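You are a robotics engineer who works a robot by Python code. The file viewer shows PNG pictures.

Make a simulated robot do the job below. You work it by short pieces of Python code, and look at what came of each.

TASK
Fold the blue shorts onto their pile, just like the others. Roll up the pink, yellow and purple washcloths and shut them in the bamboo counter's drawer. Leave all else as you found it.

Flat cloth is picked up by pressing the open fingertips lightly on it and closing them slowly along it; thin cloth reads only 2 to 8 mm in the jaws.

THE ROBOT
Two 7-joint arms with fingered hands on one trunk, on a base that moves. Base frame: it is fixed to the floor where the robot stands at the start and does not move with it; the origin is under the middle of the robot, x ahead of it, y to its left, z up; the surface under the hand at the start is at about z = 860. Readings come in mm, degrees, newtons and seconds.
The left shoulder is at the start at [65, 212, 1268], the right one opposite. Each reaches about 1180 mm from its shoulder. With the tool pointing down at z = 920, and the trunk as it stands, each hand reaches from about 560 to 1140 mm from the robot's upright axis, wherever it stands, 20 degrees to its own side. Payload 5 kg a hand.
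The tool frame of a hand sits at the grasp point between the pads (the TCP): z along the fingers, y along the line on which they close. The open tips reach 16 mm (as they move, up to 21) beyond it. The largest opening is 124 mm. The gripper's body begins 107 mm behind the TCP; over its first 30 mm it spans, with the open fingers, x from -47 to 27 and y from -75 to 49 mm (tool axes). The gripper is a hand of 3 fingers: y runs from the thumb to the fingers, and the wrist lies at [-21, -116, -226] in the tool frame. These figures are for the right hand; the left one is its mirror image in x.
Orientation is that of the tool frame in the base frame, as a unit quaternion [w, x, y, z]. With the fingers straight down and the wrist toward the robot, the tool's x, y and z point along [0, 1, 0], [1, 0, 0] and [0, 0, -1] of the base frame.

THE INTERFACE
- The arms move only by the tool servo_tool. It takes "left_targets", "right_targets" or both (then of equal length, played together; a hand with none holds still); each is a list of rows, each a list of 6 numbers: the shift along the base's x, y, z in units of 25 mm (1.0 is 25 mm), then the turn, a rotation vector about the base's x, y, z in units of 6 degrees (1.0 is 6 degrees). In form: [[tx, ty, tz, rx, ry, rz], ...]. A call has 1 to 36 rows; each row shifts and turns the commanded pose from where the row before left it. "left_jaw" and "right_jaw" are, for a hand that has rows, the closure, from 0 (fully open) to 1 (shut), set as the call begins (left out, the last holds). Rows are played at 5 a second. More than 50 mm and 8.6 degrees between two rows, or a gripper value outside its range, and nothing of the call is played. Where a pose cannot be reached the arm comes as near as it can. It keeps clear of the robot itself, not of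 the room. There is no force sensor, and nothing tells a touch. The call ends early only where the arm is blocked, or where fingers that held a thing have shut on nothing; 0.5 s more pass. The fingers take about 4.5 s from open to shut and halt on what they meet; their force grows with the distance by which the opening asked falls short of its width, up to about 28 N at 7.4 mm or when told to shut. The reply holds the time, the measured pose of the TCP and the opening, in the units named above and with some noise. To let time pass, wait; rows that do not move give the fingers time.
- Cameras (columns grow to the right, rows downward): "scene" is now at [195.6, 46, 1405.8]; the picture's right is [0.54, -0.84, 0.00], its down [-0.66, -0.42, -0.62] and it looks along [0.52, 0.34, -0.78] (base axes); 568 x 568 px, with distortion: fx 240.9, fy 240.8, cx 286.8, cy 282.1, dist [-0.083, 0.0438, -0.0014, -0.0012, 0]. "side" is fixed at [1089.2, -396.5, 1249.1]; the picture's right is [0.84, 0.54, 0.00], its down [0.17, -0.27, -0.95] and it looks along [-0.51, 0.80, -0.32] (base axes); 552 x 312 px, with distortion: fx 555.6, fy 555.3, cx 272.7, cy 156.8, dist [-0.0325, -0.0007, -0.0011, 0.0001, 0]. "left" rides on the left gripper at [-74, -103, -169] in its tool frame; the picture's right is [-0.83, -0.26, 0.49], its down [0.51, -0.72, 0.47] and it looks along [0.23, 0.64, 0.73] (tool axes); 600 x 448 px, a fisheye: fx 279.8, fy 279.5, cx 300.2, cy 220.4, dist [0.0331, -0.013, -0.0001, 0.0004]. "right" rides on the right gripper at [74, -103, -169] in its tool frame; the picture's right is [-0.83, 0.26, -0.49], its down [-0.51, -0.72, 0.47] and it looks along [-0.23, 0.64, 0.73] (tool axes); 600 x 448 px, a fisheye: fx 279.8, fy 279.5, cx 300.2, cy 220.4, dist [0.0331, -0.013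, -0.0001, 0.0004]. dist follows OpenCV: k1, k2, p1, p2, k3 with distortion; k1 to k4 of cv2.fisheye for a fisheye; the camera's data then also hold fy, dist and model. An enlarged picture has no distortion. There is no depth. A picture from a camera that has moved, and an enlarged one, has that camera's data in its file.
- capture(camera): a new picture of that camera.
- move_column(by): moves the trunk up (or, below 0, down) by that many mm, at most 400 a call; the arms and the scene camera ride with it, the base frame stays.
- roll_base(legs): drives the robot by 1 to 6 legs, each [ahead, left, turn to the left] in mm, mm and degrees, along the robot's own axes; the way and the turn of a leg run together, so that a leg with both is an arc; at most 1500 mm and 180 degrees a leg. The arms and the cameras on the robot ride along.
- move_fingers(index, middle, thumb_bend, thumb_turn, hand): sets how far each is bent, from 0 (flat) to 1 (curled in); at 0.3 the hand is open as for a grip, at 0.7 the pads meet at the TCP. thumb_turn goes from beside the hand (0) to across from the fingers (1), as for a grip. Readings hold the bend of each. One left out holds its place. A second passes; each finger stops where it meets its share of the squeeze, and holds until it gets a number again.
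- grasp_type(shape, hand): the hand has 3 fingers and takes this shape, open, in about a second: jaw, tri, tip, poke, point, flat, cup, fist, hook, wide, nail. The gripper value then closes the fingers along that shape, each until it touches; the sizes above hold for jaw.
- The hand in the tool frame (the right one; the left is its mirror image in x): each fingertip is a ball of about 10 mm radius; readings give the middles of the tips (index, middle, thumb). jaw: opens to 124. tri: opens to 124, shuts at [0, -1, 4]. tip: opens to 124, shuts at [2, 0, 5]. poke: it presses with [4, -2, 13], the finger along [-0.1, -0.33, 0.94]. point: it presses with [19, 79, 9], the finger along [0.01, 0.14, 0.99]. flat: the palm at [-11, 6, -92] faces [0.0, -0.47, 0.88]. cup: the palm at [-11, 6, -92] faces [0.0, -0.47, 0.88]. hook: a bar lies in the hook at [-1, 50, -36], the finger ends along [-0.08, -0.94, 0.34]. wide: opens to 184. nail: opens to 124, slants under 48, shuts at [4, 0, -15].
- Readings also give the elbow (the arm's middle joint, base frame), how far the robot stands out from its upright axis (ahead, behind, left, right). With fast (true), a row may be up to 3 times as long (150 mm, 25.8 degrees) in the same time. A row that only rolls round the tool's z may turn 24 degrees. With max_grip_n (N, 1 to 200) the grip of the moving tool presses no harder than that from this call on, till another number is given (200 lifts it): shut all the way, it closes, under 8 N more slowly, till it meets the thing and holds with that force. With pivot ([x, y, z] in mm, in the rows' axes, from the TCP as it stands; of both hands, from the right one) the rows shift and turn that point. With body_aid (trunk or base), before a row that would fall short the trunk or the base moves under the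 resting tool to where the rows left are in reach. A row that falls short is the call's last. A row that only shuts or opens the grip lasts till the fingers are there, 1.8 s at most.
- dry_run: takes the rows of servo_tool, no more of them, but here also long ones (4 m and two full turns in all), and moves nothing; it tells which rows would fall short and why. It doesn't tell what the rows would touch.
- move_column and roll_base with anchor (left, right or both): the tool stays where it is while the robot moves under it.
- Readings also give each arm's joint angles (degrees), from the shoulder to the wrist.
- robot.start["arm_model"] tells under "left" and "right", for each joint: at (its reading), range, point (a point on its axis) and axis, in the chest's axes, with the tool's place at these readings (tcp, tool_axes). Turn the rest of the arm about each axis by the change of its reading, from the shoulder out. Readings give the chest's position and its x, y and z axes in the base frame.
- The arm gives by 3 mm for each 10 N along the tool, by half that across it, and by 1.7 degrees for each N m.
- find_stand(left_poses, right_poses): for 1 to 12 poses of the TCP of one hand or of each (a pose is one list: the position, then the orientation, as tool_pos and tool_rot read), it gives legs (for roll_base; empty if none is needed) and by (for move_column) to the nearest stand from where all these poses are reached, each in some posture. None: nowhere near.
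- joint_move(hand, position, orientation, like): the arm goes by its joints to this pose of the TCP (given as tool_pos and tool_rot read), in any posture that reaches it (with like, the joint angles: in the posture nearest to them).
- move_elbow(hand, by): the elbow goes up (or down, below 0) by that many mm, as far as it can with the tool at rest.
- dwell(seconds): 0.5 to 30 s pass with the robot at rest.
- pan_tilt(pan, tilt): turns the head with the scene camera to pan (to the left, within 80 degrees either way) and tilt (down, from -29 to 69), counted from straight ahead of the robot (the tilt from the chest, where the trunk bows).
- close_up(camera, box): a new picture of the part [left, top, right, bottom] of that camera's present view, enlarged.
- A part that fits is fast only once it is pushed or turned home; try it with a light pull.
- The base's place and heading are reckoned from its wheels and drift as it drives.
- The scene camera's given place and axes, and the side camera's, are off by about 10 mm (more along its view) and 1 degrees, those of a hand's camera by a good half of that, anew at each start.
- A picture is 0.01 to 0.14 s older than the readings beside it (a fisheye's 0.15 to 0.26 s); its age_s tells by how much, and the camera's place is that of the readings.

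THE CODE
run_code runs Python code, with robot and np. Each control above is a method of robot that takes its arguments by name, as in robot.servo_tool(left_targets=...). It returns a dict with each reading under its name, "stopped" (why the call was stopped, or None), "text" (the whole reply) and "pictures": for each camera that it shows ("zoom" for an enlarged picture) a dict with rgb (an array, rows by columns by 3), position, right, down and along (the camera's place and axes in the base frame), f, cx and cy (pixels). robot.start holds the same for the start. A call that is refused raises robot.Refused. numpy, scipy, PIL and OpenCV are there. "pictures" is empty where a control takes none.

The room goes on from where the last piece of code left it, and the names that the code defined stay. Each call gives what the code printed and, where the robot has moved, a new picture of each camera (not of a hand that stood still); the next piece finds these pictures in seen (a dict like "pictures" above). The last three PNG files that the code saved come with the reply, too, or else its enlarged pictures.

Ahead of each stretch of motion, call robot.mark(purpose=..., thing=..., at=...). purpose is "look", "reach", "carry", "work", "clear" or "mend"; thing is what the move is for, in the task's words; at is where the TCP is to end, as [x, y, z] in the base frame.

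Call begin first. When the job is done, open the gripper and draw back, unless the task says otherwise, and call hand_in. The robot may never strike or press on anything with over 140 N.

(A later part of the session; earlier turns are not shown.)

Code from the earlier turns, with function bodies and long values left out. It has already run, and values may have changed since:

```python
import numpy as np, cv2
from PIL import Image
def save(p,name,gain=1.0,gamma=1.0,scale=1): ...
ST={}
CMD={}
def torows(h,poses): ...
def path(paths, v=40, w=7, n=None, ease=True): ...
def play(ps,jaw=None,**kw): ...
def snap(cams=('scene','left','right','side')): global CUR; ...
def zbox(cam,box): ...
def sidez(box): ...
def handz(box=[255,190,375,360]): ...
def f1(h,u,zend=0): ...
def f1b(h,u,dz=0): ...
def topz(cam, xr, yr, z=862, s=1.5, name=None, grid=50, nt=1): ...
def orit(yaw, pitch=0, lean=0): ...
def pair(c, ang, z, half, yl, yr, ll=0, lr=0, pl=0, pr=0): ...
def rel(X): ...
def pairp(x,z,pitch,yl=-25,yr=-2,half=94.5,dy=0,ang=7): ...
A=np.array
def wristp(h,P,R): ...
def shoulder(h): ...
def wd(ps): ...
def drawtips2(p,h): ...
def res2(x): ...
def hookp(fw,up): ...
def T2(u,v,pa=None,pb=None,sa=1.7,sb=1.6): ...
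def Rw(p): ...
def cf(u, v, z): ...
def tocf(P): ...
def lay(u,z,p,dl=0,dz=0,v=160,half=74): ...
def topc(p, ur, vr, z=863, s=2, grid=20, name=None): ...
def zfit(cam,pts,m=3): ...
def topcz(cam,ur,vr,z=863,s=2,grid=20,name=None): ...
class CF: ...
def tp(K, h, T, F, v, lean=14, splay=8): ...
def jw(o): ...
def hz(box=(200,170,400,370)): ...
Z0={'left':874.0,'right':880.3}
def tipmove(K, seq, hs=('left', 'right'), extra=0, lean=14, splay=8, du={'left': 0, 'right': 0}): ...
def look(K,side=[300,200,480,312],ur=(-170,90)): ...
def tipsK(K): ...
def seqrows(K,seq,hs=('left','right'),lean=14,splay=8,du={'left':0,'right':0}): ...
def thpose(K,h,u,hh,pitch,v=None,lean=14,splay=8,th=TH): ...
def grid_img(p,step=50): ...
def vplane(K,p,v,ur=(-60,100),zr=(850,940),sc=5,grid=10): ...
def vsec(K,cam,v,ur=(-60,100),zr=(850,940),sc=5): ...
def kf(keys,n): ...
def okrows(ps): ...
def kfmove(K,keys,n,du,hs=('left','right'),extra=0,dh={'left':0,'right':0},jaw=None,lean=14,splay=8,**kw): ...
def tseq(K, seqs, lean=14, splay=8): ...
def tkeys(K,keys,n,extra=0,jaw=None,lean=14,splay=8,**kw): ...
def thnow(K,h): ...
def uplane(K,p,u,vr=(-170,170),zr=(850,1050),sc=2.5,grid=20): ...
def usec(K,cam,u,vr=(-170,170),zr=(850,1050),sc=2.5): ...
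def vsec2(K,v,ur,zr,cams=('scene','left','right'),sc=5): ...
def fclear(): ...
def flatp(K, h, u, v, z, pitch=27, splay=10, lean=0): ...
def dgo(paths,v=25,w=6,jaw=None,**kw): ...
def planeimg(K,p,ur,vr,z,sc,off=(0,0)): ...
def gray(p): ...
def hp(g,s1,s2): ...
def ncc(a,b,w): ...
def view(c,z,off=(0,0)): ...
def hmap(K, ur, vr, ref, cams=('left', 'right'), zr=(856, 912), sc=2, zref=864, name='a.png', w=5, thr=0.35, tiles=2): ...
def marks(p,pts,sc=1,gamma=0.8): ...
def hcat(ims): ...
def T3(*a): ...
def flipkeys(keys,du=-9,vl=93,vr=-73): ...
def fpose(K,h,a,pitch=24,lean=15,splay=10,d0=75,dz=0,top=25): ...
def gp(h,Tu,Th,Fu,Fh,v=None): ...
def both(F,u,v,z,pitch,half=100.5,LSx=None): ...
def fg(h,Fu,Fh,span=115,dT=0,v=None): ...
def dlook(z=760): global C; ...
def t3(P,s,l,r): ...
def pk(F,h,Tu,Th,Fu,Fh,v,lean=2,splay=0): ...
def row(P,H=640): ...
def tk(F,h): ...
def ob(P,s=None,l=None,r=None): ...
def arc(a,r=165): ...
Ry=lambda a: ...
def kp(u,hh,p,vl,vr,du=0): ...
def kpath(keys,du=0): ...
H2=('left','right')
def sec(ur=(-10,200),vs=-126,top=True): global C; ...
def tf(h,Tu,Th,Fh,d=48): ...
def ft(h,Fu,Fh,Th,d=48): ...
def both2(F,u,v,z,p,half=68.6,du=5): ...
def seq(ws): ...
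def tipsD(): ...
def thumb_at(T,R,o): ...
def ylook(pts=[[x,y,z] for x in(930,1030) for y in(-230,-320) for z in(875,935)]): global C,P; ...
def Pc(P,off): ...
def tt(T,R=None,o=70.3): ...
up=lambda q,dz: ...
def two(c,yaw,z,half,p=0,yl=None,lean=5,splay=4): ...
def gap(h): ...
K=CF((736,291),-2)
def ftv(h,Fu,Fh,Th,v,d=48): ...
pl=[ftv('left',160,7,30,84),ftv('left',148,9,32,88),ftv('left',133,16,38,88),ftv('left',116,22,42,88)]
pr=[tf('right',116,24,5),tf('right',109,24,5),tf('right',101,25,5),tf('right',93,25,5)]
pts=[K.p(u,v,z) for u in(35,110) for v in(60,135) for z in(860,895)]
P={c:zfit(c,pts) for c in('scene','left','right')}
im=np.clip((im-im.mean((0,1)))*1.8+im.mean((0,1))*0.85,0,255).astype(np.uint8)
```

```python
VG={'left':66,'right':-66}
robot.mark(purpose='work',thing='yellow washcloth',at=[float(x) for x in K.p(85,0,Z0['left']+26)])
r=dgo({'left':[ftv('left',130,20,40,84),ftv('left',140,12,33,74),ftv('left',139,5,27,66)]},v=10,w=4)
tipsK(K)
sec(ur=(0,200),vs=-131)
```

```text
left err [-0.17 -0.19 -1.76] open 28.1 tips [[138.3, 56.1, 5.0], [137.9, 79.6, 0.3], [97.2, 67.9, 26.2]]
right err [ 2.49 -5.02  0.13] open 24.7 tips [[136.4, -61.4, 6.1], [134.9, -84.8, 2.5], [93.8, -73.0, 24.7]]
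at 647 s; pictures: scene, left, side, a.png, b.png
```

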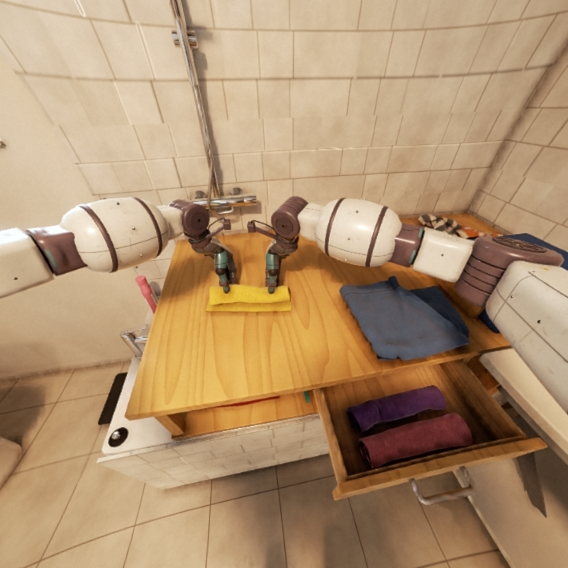

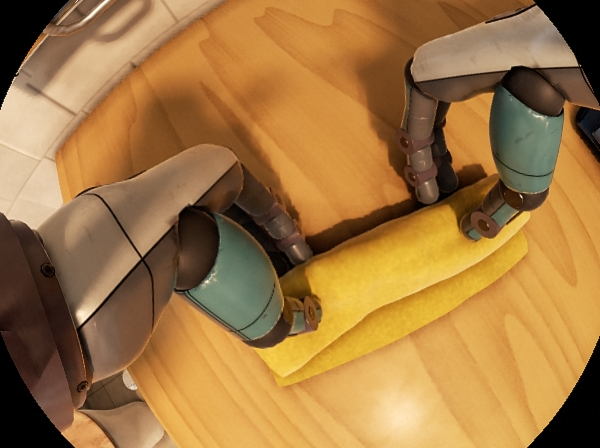

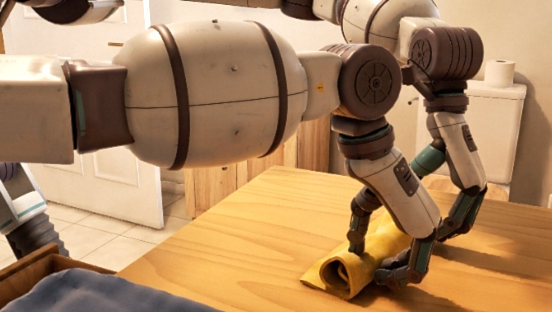

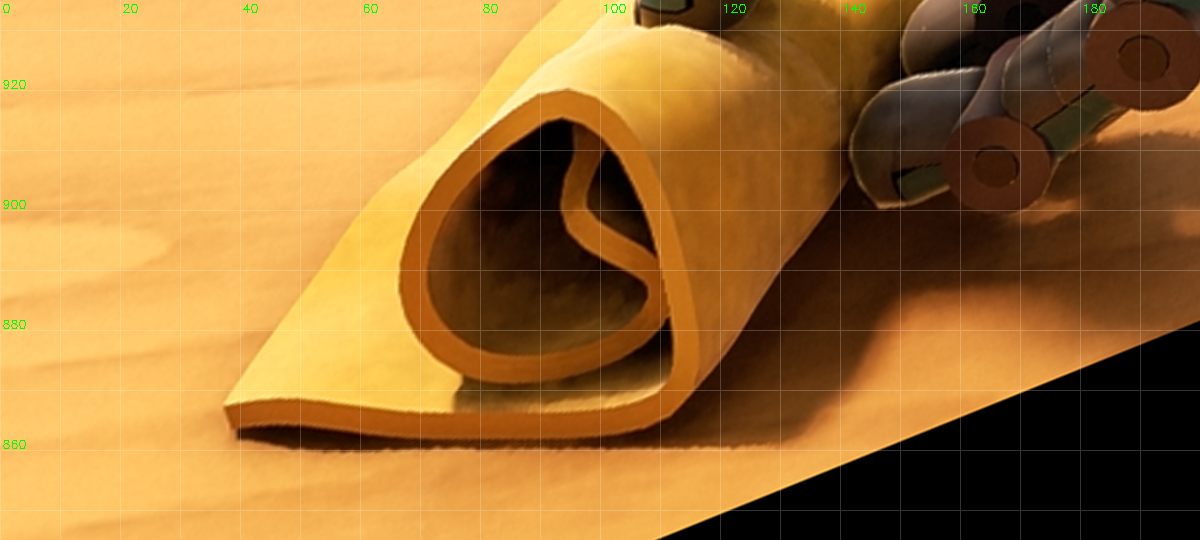

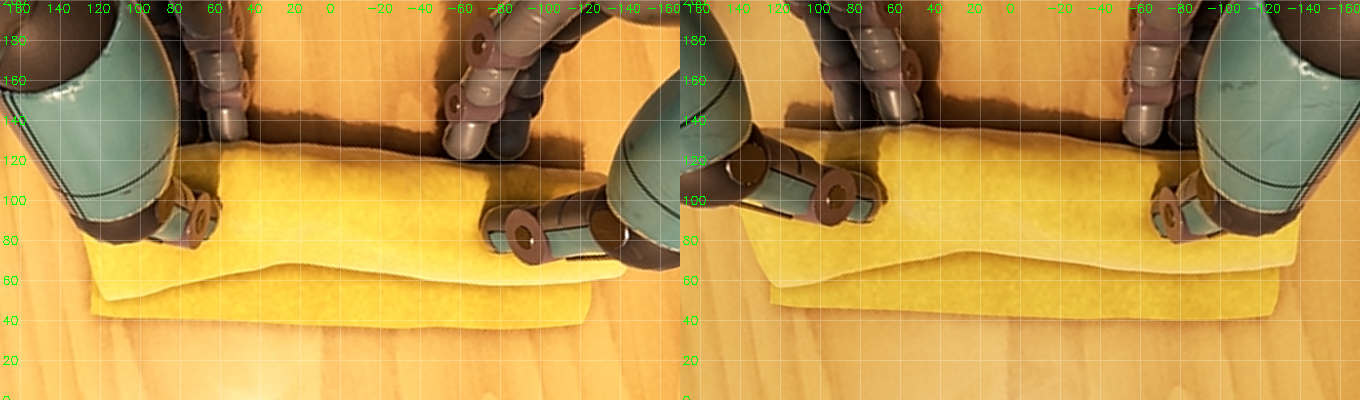

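```python
pl=[ft('left',128,7,31),ft('left',111,14,38),ft('left',93,21,44)]
pr=[ft('right',128,7,31),ft('right',112,14,38),ft('right',96,21,44)]
r=dgo({'left':pl,'right':pr},v=8,w=4)
tipsK(K)
sec(ur=(-20,180),vs=-131)
save(zfit('scene',[K.p(u,v,z) for u in(20,140) for v in(-140,140) for z in(860,910)]),'c.png',scale=1.6)
```

```text
left err [-0.24  0.01 -1.61] open 28.1 tips [[92.3, 56.4, 21.1], [91.7, 79.8, 16.4], [51.7, 68.0, 43.4]]
right err [ 3.31 -5.51 -0.21] open 24.7 tips [[96.6, -61.9, 21.7], [94.8, -85.2, 18.2], [55.5, -73.4, 43.4]]
at 649 s; pictures: scene, right, left, side, a.png, b.png, c.png
```

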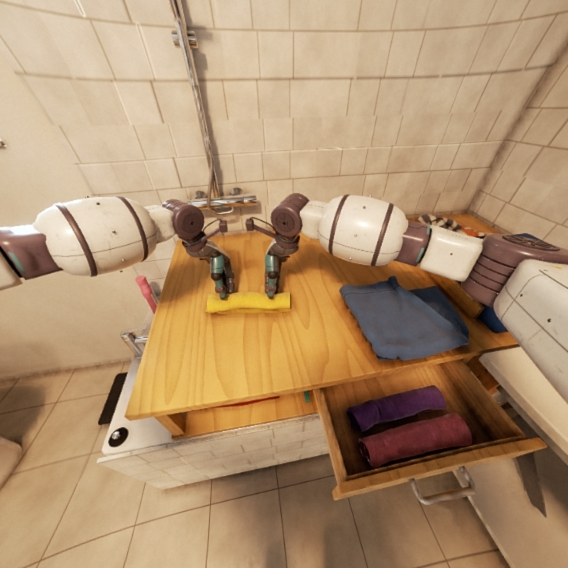

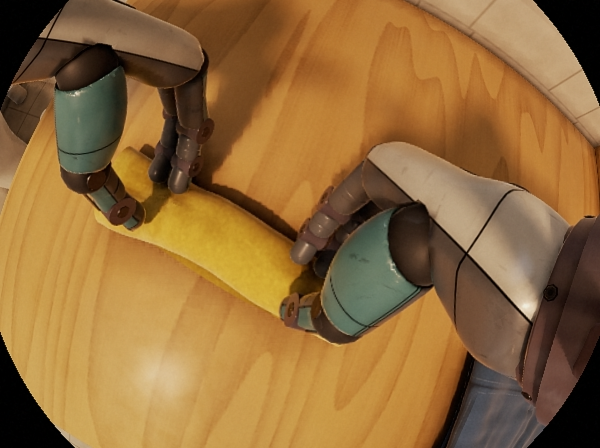

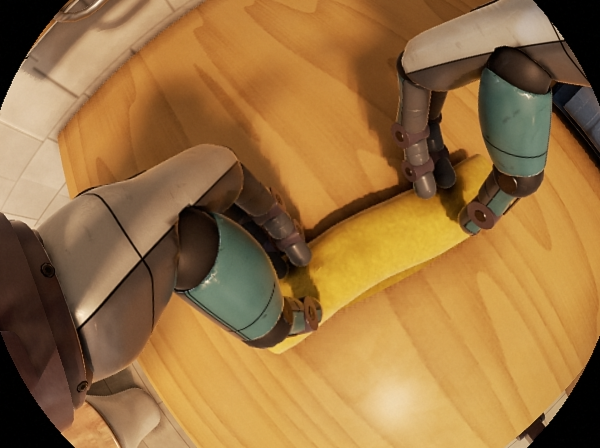

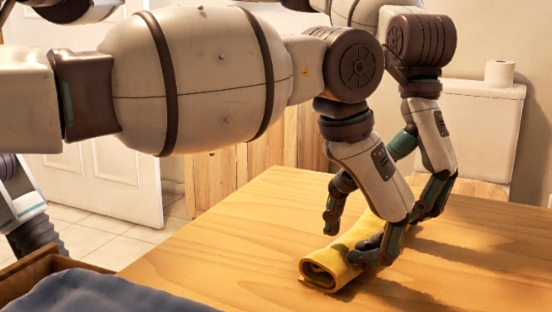

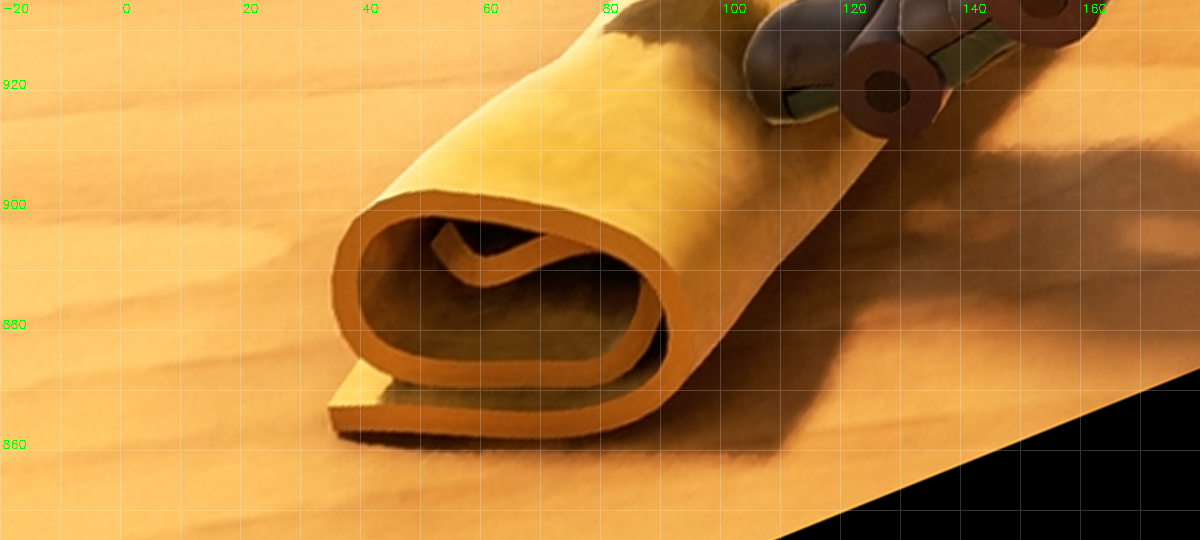

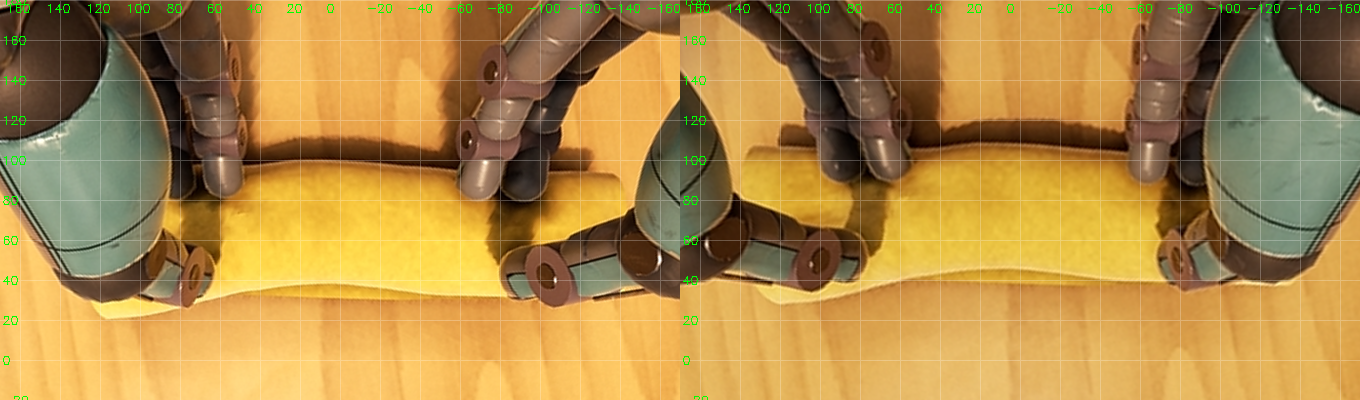

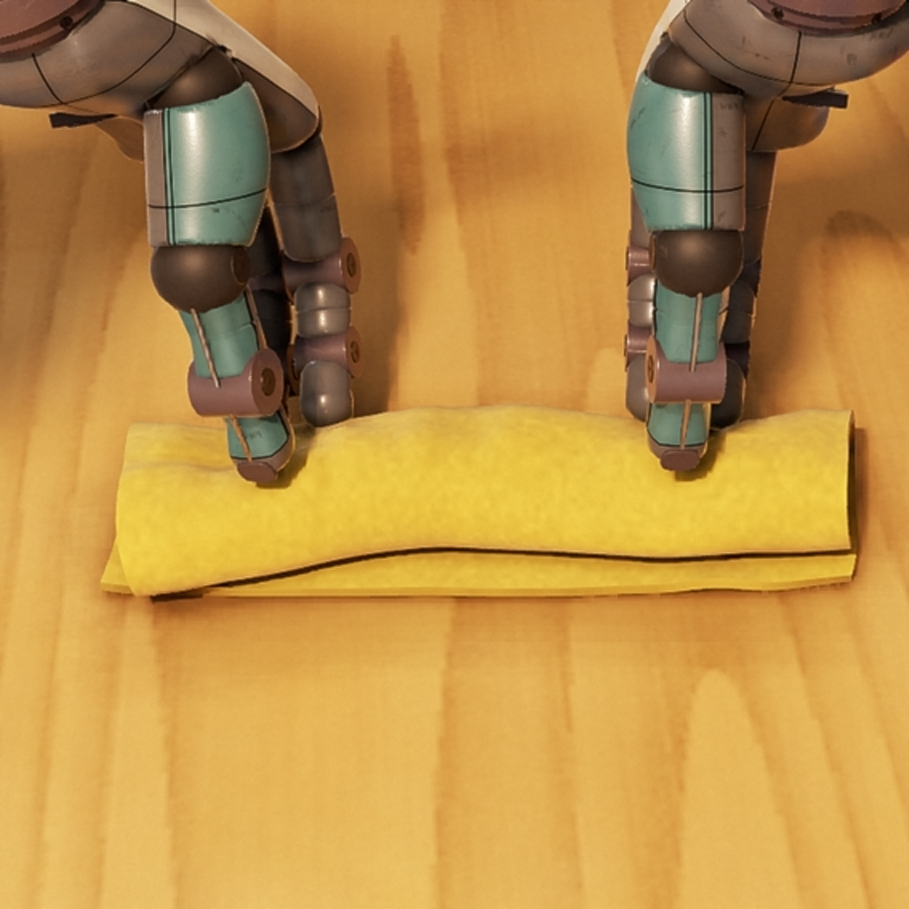

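```python
pl=[ft('left',78,24,43),ft('left',64,25,40)]
pr=[ft('right',82,24,43),ft('right',68,25,40)]
r=dgo({'left':pl,'right':pr},v=8,w=4)
tipsK(K)
sec(ur=(-30,170),vs=-131)
```

```text
left err [ 0.13  0.42 -1.59] open 28.1 tips [[63.3, 56.8, 25.0], [63.6, 80.2, 20.3], [19.4, 68.5, 39.6]]
right err [ 3.38 -5.07 -0.59] open 24.7 tips [[68.6, -61.5, 25.3], [67.4, -84.8, 21.6], [24.1, -73.0, 39.1]]
at 651 s; pictures: scene, right, left, side, a.png, b.png
```

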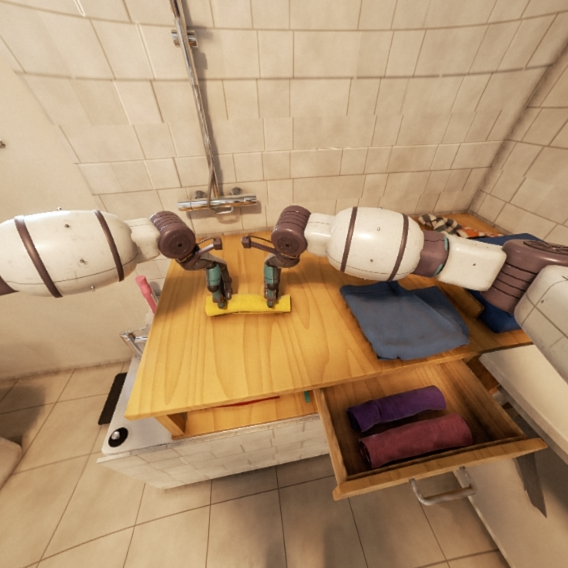

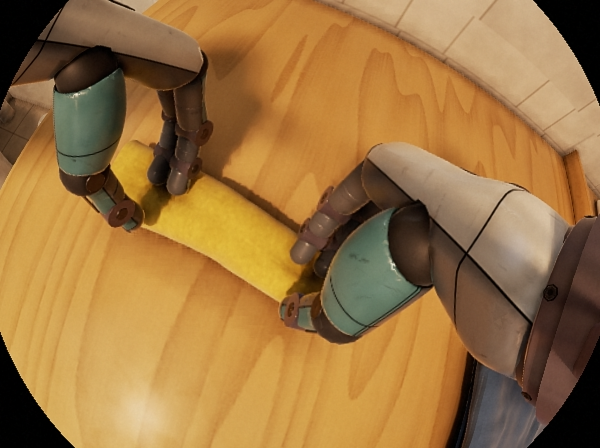

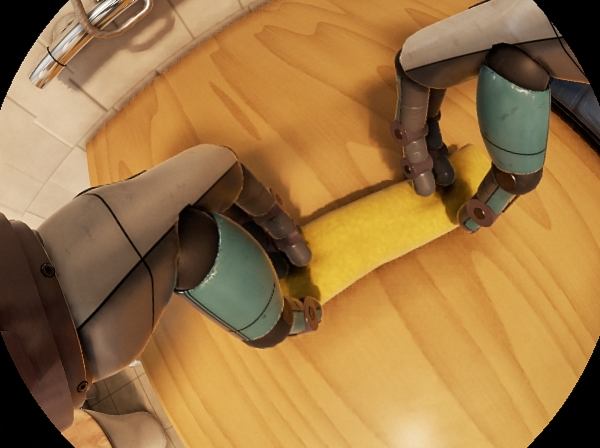

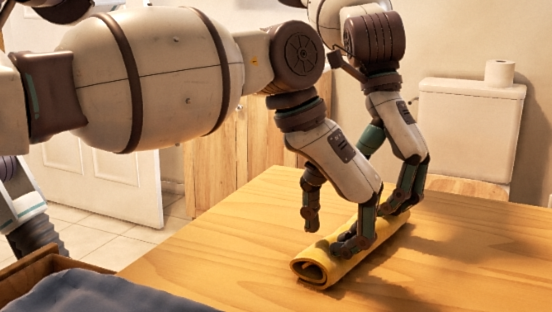

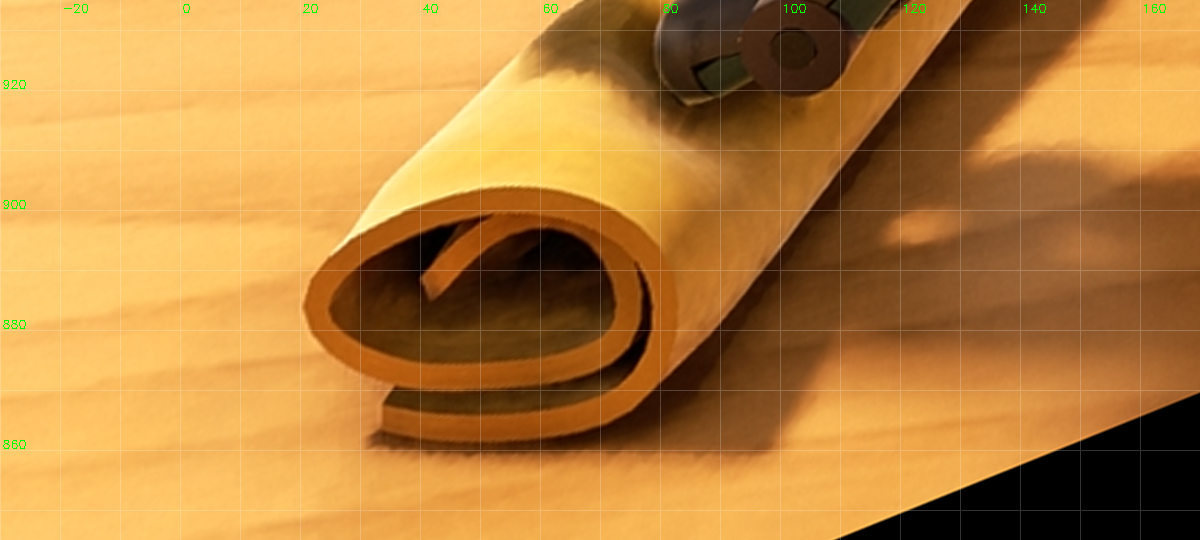

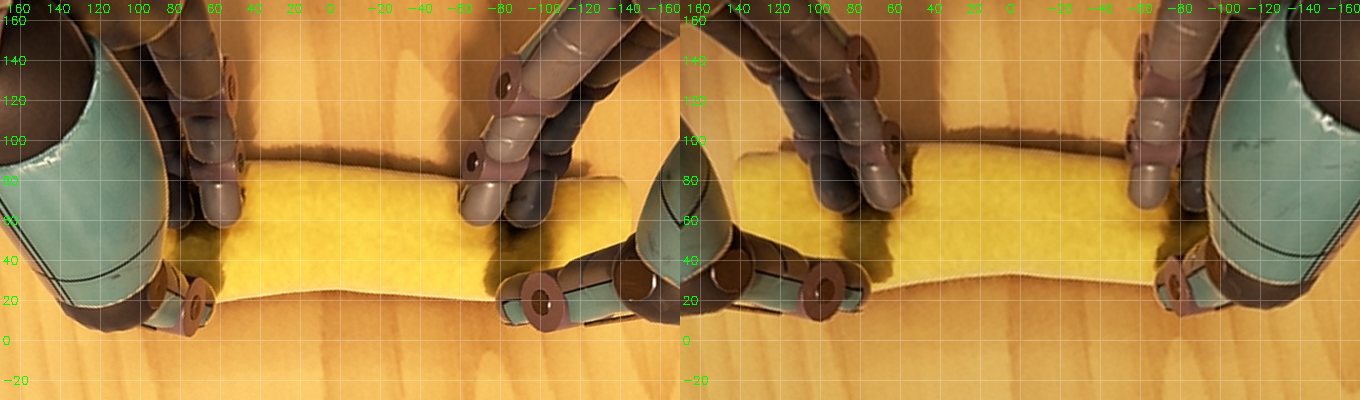

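```python
robot.mark(purpose='reach',thing='yellow washcloth',at=[float(x) for x in K.p(54,82,Z0['left']+10)])
pl=[gp('left',16,50,68,40,v=70)[0],gp('left',6,48,98,42,v=80)[0],gp('left',-2,30,112,26,v=82)[0],gp('left',-3,9,110,5,v=82)[0]]
ps=path({'left':pl},n=15)
d=robot.dry_run(left_targets=torows('left',ps['left'])); assert 'every row' in d['text'],d['text']
r=play(ps,jaw={'left':jw(92)})
tipsK(K)
sec(ur=(-30,170),vs=-131)
```

```text
left err [ 0.    0.12 -1.33] open 90.1 tips [[108.7, 69.1, 5.1], [110.1, 94.3, 1.2], [-2.3, 85.9, 8.4]]
right err [ 3.18 -4.77  0.11] open 24.7 tips [[68.4, -61.2, 26.0], [67.2, -84.5, 22.3], [23.9, -72.7, 39.8]]
at 654 s; pictures: scene, left, side, a.png, b.png
```

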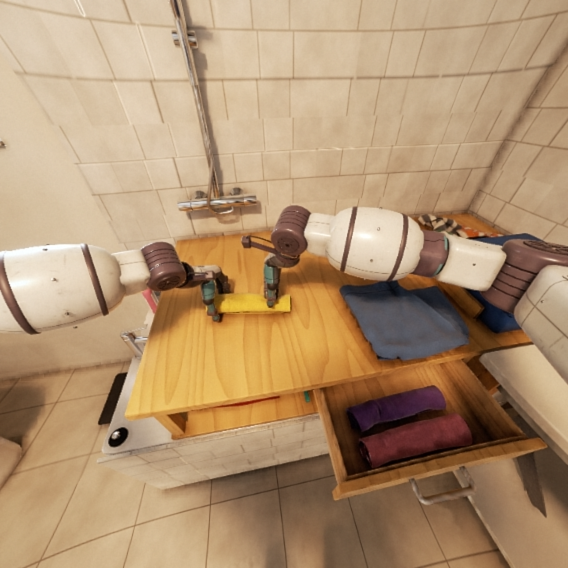

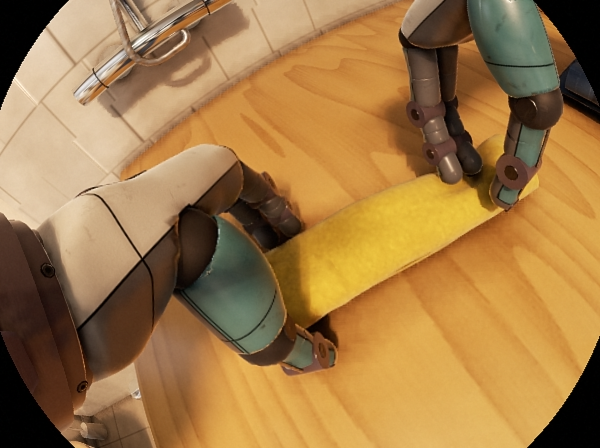

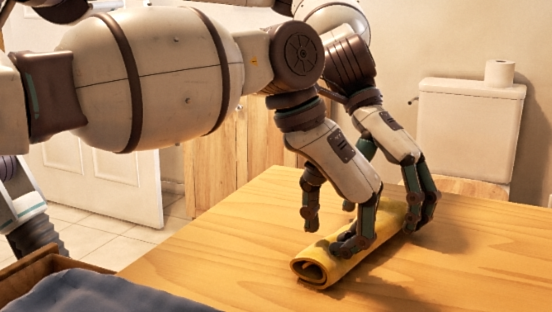

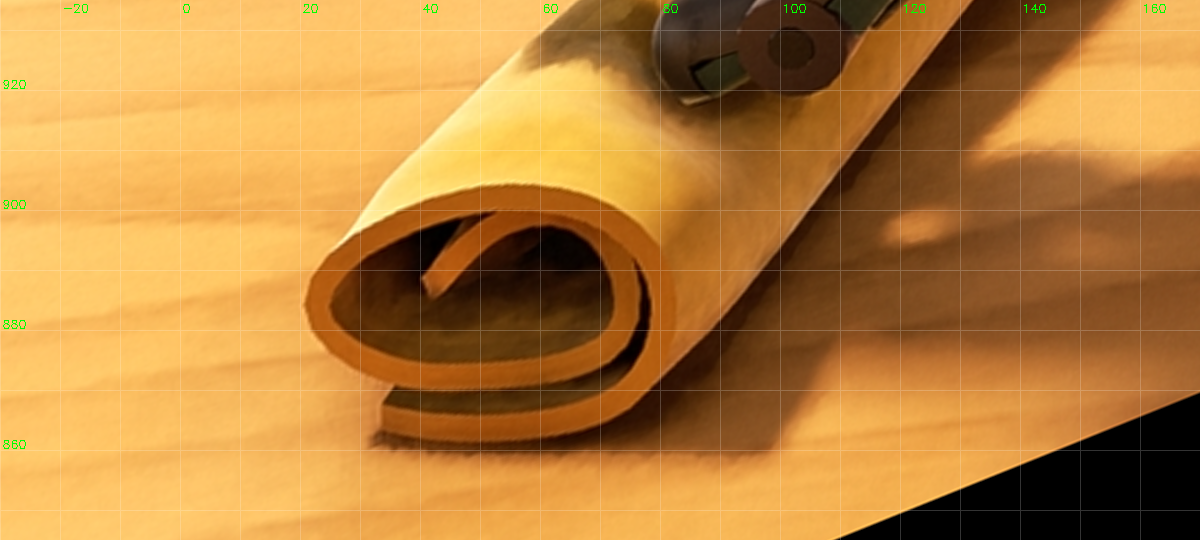

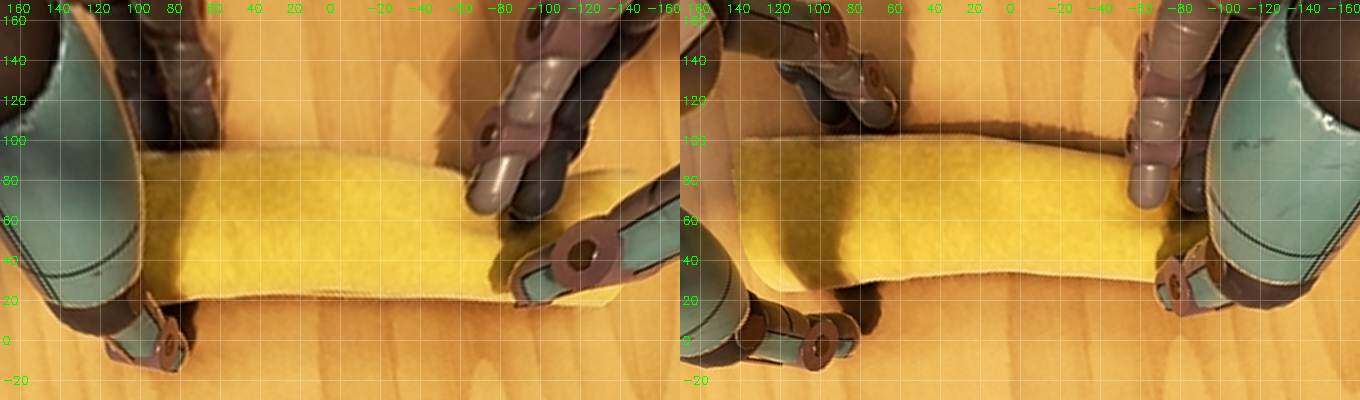

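```python
robot.mark(purpose='reach',thing='yellow washcloth',at=[float(x) for x in K.p(60,-72,Z0['right']+10)])
pr=[gp('right',22,50,72,42,v=-68)[0],gp('right',14,46,98,42,v=-72)[0],gp('right',12,28,108,24,v=-72)[0],gp('right',12,8,107,4,v=-72)[0]]
ps=path({'right':pr},n=13)
d=robot.dry_run(right_targets=torows('right',ps['right'])); assert 'every row' in d['text'],d['text']
r=play(ps,jaw={'right':jw(74)})
tipsK(K)
sec(ur=(-30,170),vs=-131)
```

```text
left err [ 0.   -0.08 -1.33] open 90.1 tips [[108.7, 68.9, 5.0], [110.1, 94.1, 1.1], [-2.3, 85.8, 8.4]]
right err [ 3.5  -5.11 -0.03] open 73.3 tips [[105.6, -66.3, 4.5], [108.5, -90.2, 0.8], [12.8, -80.2, 8.2]]
at 657 s; pictures: scene, right, side, a.png, b.png
```

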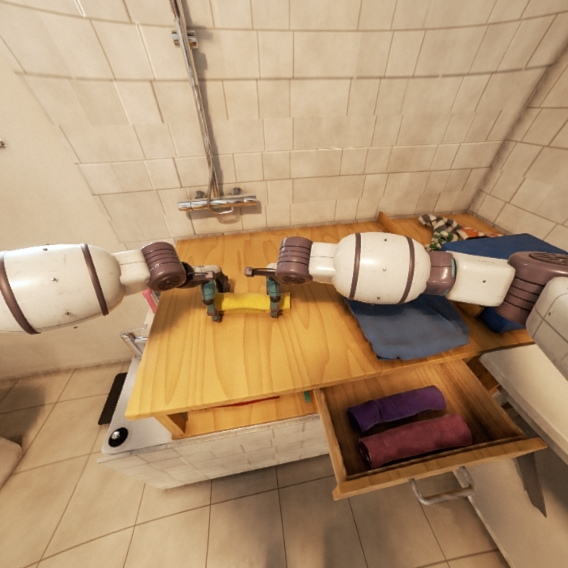

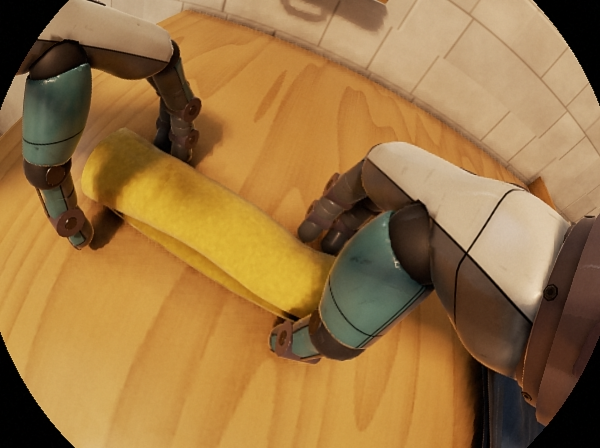

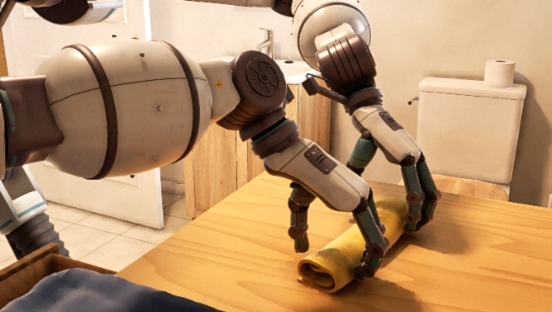

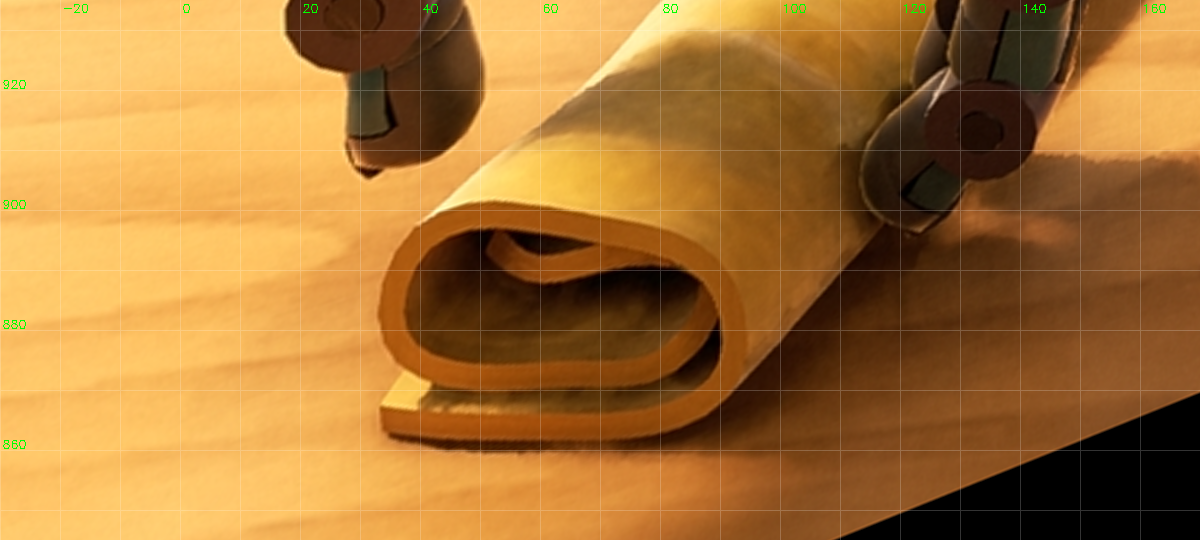

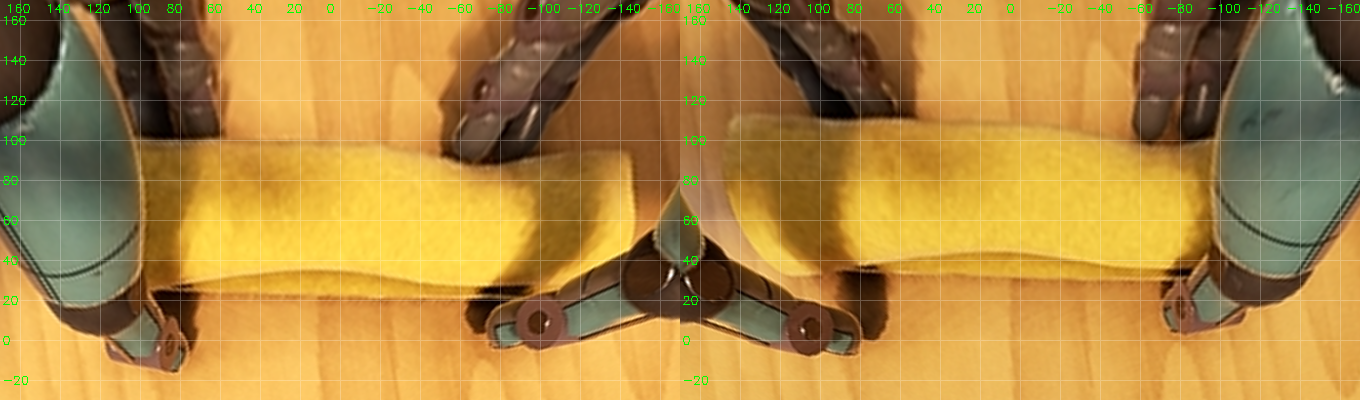

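```python
robot.mark(purpose='reach',thing='yellow washcloth',at=[float(x) for x in K.p(48,0,Z0['left']+10)])
q={'left':gp('left',4,11,90,12,v=82),'right':gp('right',10,11,90,12,v=-72)}
r=play(path({h:[q[h][0]] for h in H2},n=5,ease=False),jaw={h:jw(q[h][1]) for h in H2})
tipsK(K)
sec(ur=(-30,170),vs=-131)
```

```text
left err [-0.21 -0.02 -1.36] open 64.2 tips [[87.9, 70.5, 11.2], [90.2, 94.2, 7.3], [4.5, 84.5, 9.7]]
right err [ 3.52 -4.85 -0.26] open 58.1 tips [[89.9, -65.2, 12.6], [91.8, -89.1, 8.8], [12.2, -79.1, 10.1]]
at 659 s; pictures: scene, right, left, side, a.png, b.png
```

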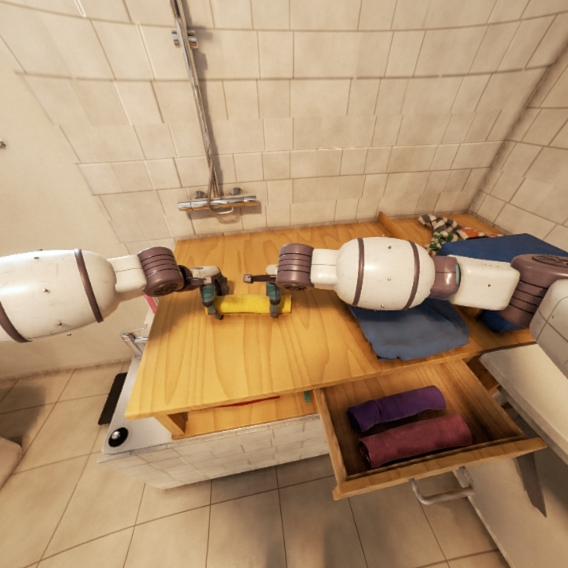

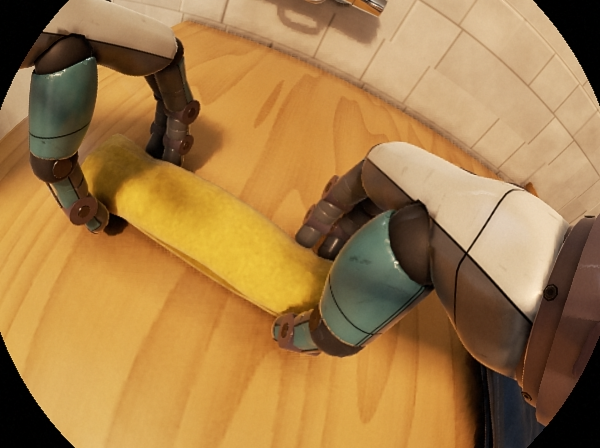

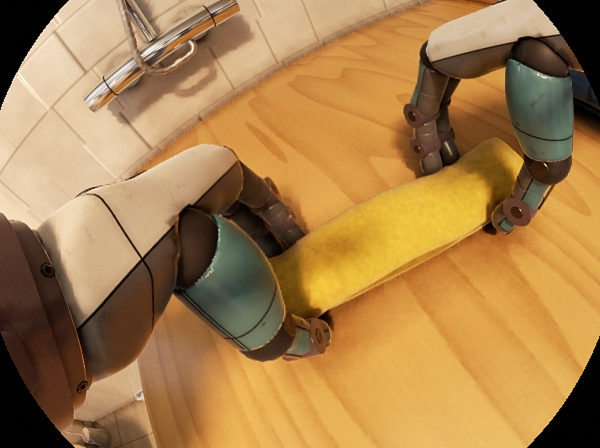

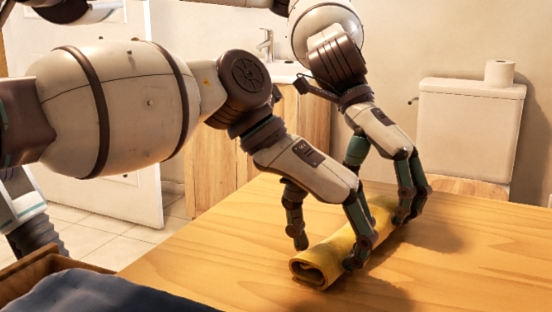

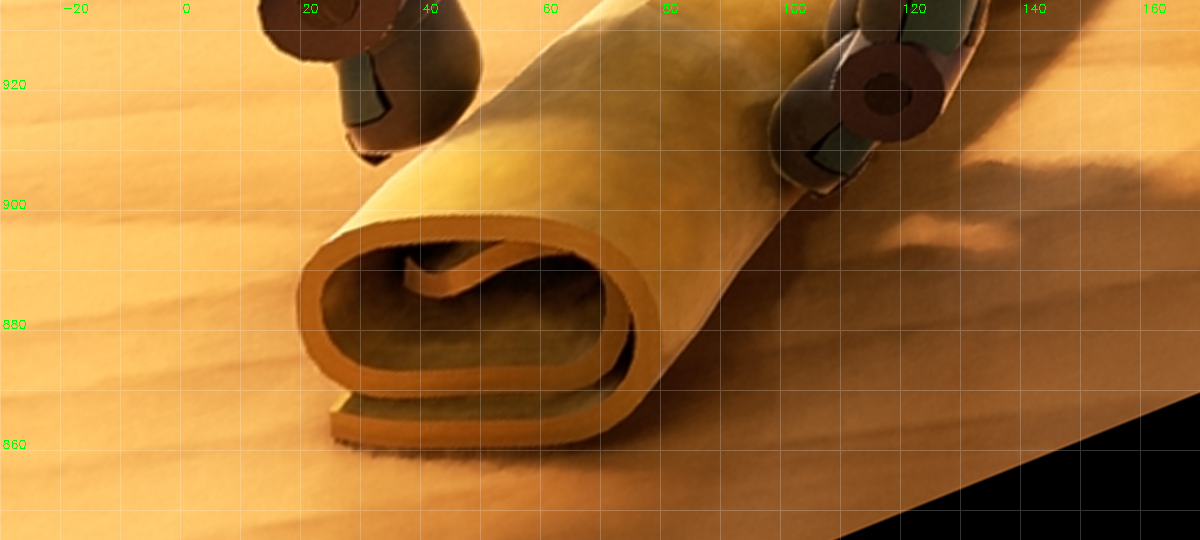

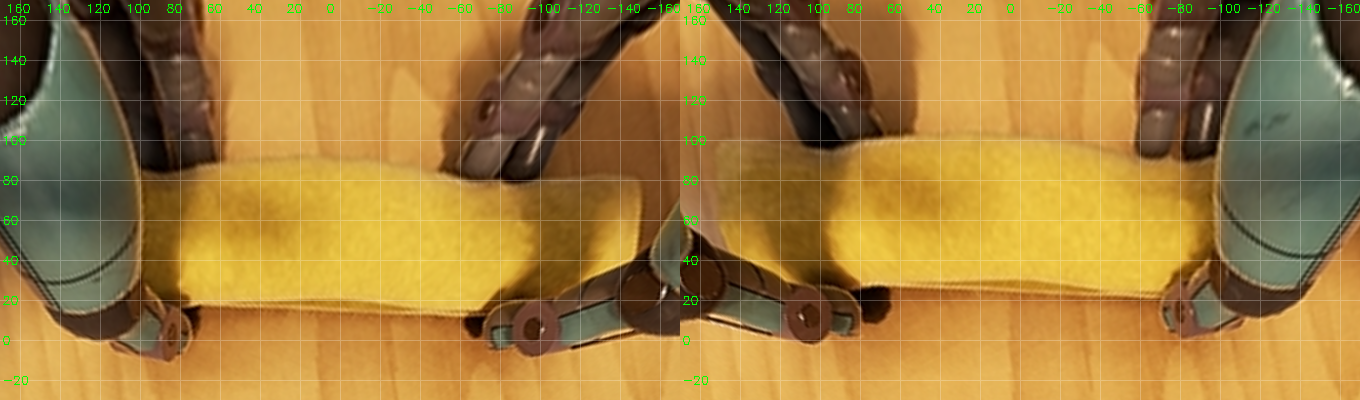

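```python
robot.mark(purpose='carry',thing='yellow washcloth',at=[float(x) for x in K.p(46,0,Z0['left']+85)])
ps={h:[(CMD[h][0]+K.p(-2,0,0)-K.p(0,0,0)+A([0,0,-4.0]),CMD[h][1])] for h in H2}
r=play(path(ps,n=12,ease=False),jaw={h:1.0 for h in H2},max_grip_n=8)
tipsK(K); print(ST['left_fingertips'],ST['right_fingertips'])
sec(ur=(-30,170),vs=-131)
```

```text
left err [-0.51 -0.19  0.74] open 0.0 tips [[49.8, 71.9, 8.4], [53.3, 96.6, 4.5], [25.6, 84.4, 7.5]]
right err [ 3.12 -4.22  2.14] open 0.0 tips [[55.9, -66.6, 10.2], [56.5, -90.4, 6.2], [28.7, -76.9, 8.2]]
[[-9.4, 5.5, 5.7], [15.8, 7.2, 5.6], [1.4, -19.5, 4.4]] [[9.0, 7.3, 5.2], [-15.1, 6.2, 5.5], [0.4, -20.6, 5.4]]
at 664 s; pictures: scene, right, left, side, a.png, b.png
```

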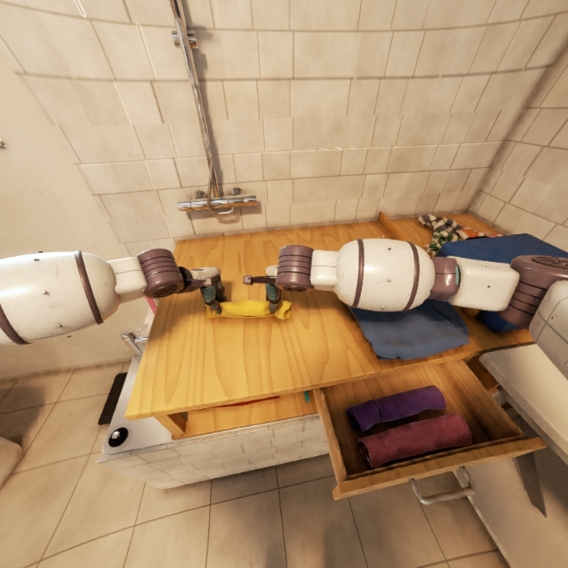

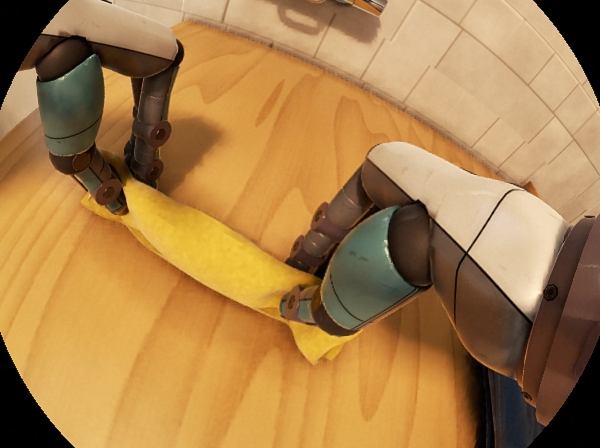

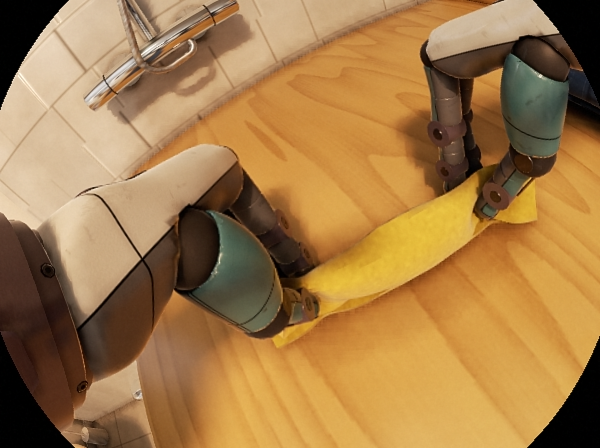

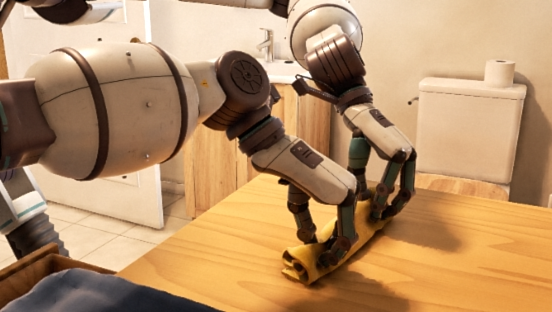

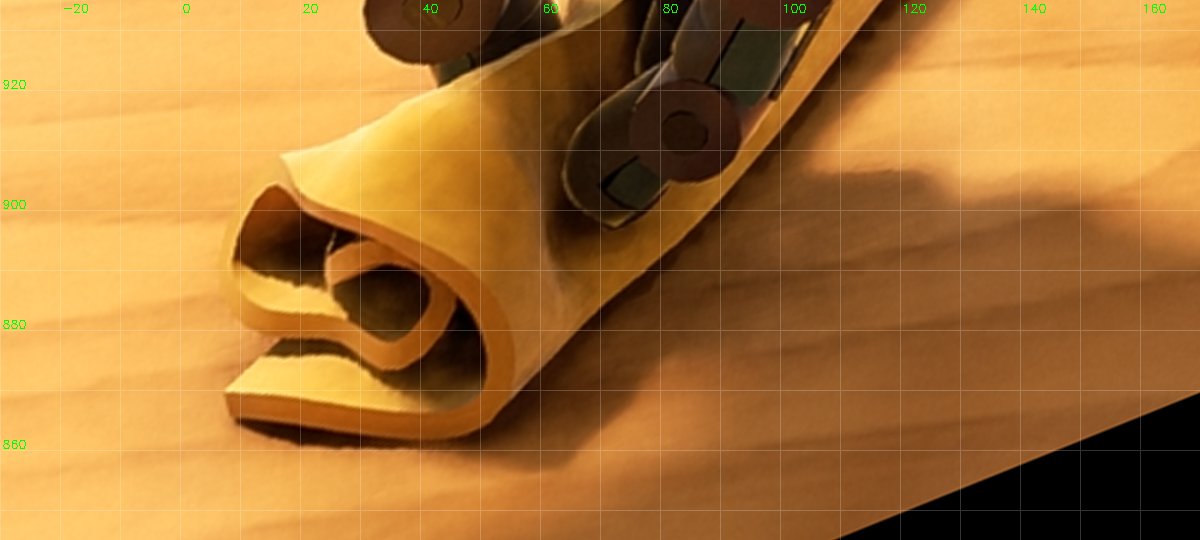

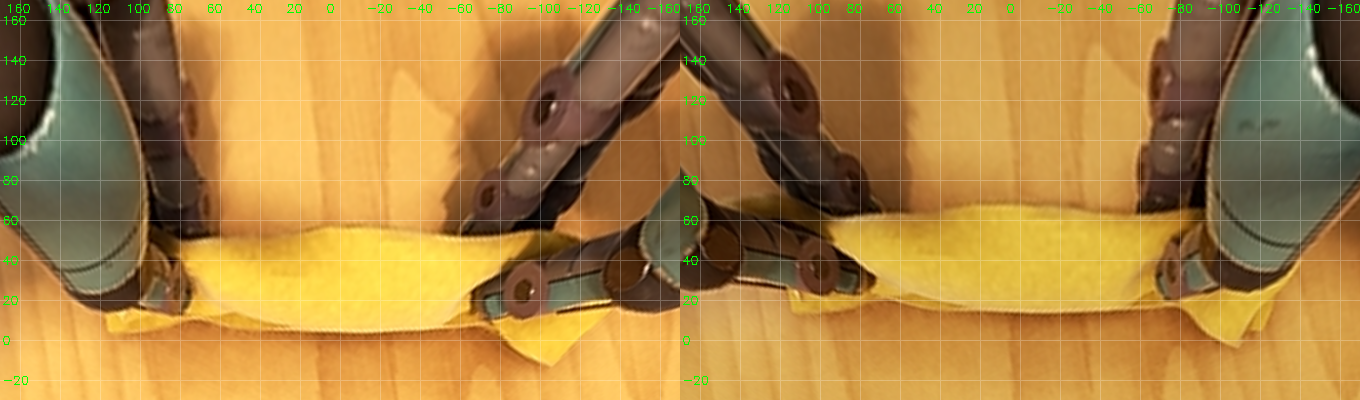

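```python
ps={h:[(CMD[h][0]+A([0,0,30.]),CMD[h][1]),(CMD[h][0]+A([-12,-8,80.]),CMD[h][1])] for h in H2}
r=dgo(ps,v=18)
tipsK(K); print(ST['left_fingertips'],ST['right_fingertips'])
C=snap()
pts=[K.p(u,v,z) for u in(-20,90) for v in(-150,150) for z in(870,1010)]
P={c:zfit(c,pts) for c in('scene','side')}
Image.fromarray(row(P,600)).save('a.png')
Image.fromarray(vsec(K,'side',-138,ur=(-60,100),zr=(860,1010),sc=5)).save('b.png')
print([ (h,K.inv(CMD[h][0])) for h in H2])
```

```text
left err [-1.01 -0.79 -0.76] open 0.0 tips [[37.7, 64.3, 86.8], [40.5, 86.3, 82.8], [14.4, 74.6, 85.9]]
right err [ 3.32 -5.12 -0.16] open 0.0 tips [[44.4, -75.9, 87.8], [45.0, -99.7, 83.9], [17.2, -86.2, 85.9]]
[[-7.9, 5.5, 5.5], [14.6, 6.7, 6.0], [0.7, -18.5, 4.6]] [[9.0, 7.3, 5.2], [-15.1, 6.2, 5.5], [0.4, -20.6, 5.4]]
[('left', array([ 33.7,  74.2, 965.7])), ('right', array([ 34.2, -81. , 972. ]))]
at 668 s; pictures: scene, right, left, side, a.png, b.png
```

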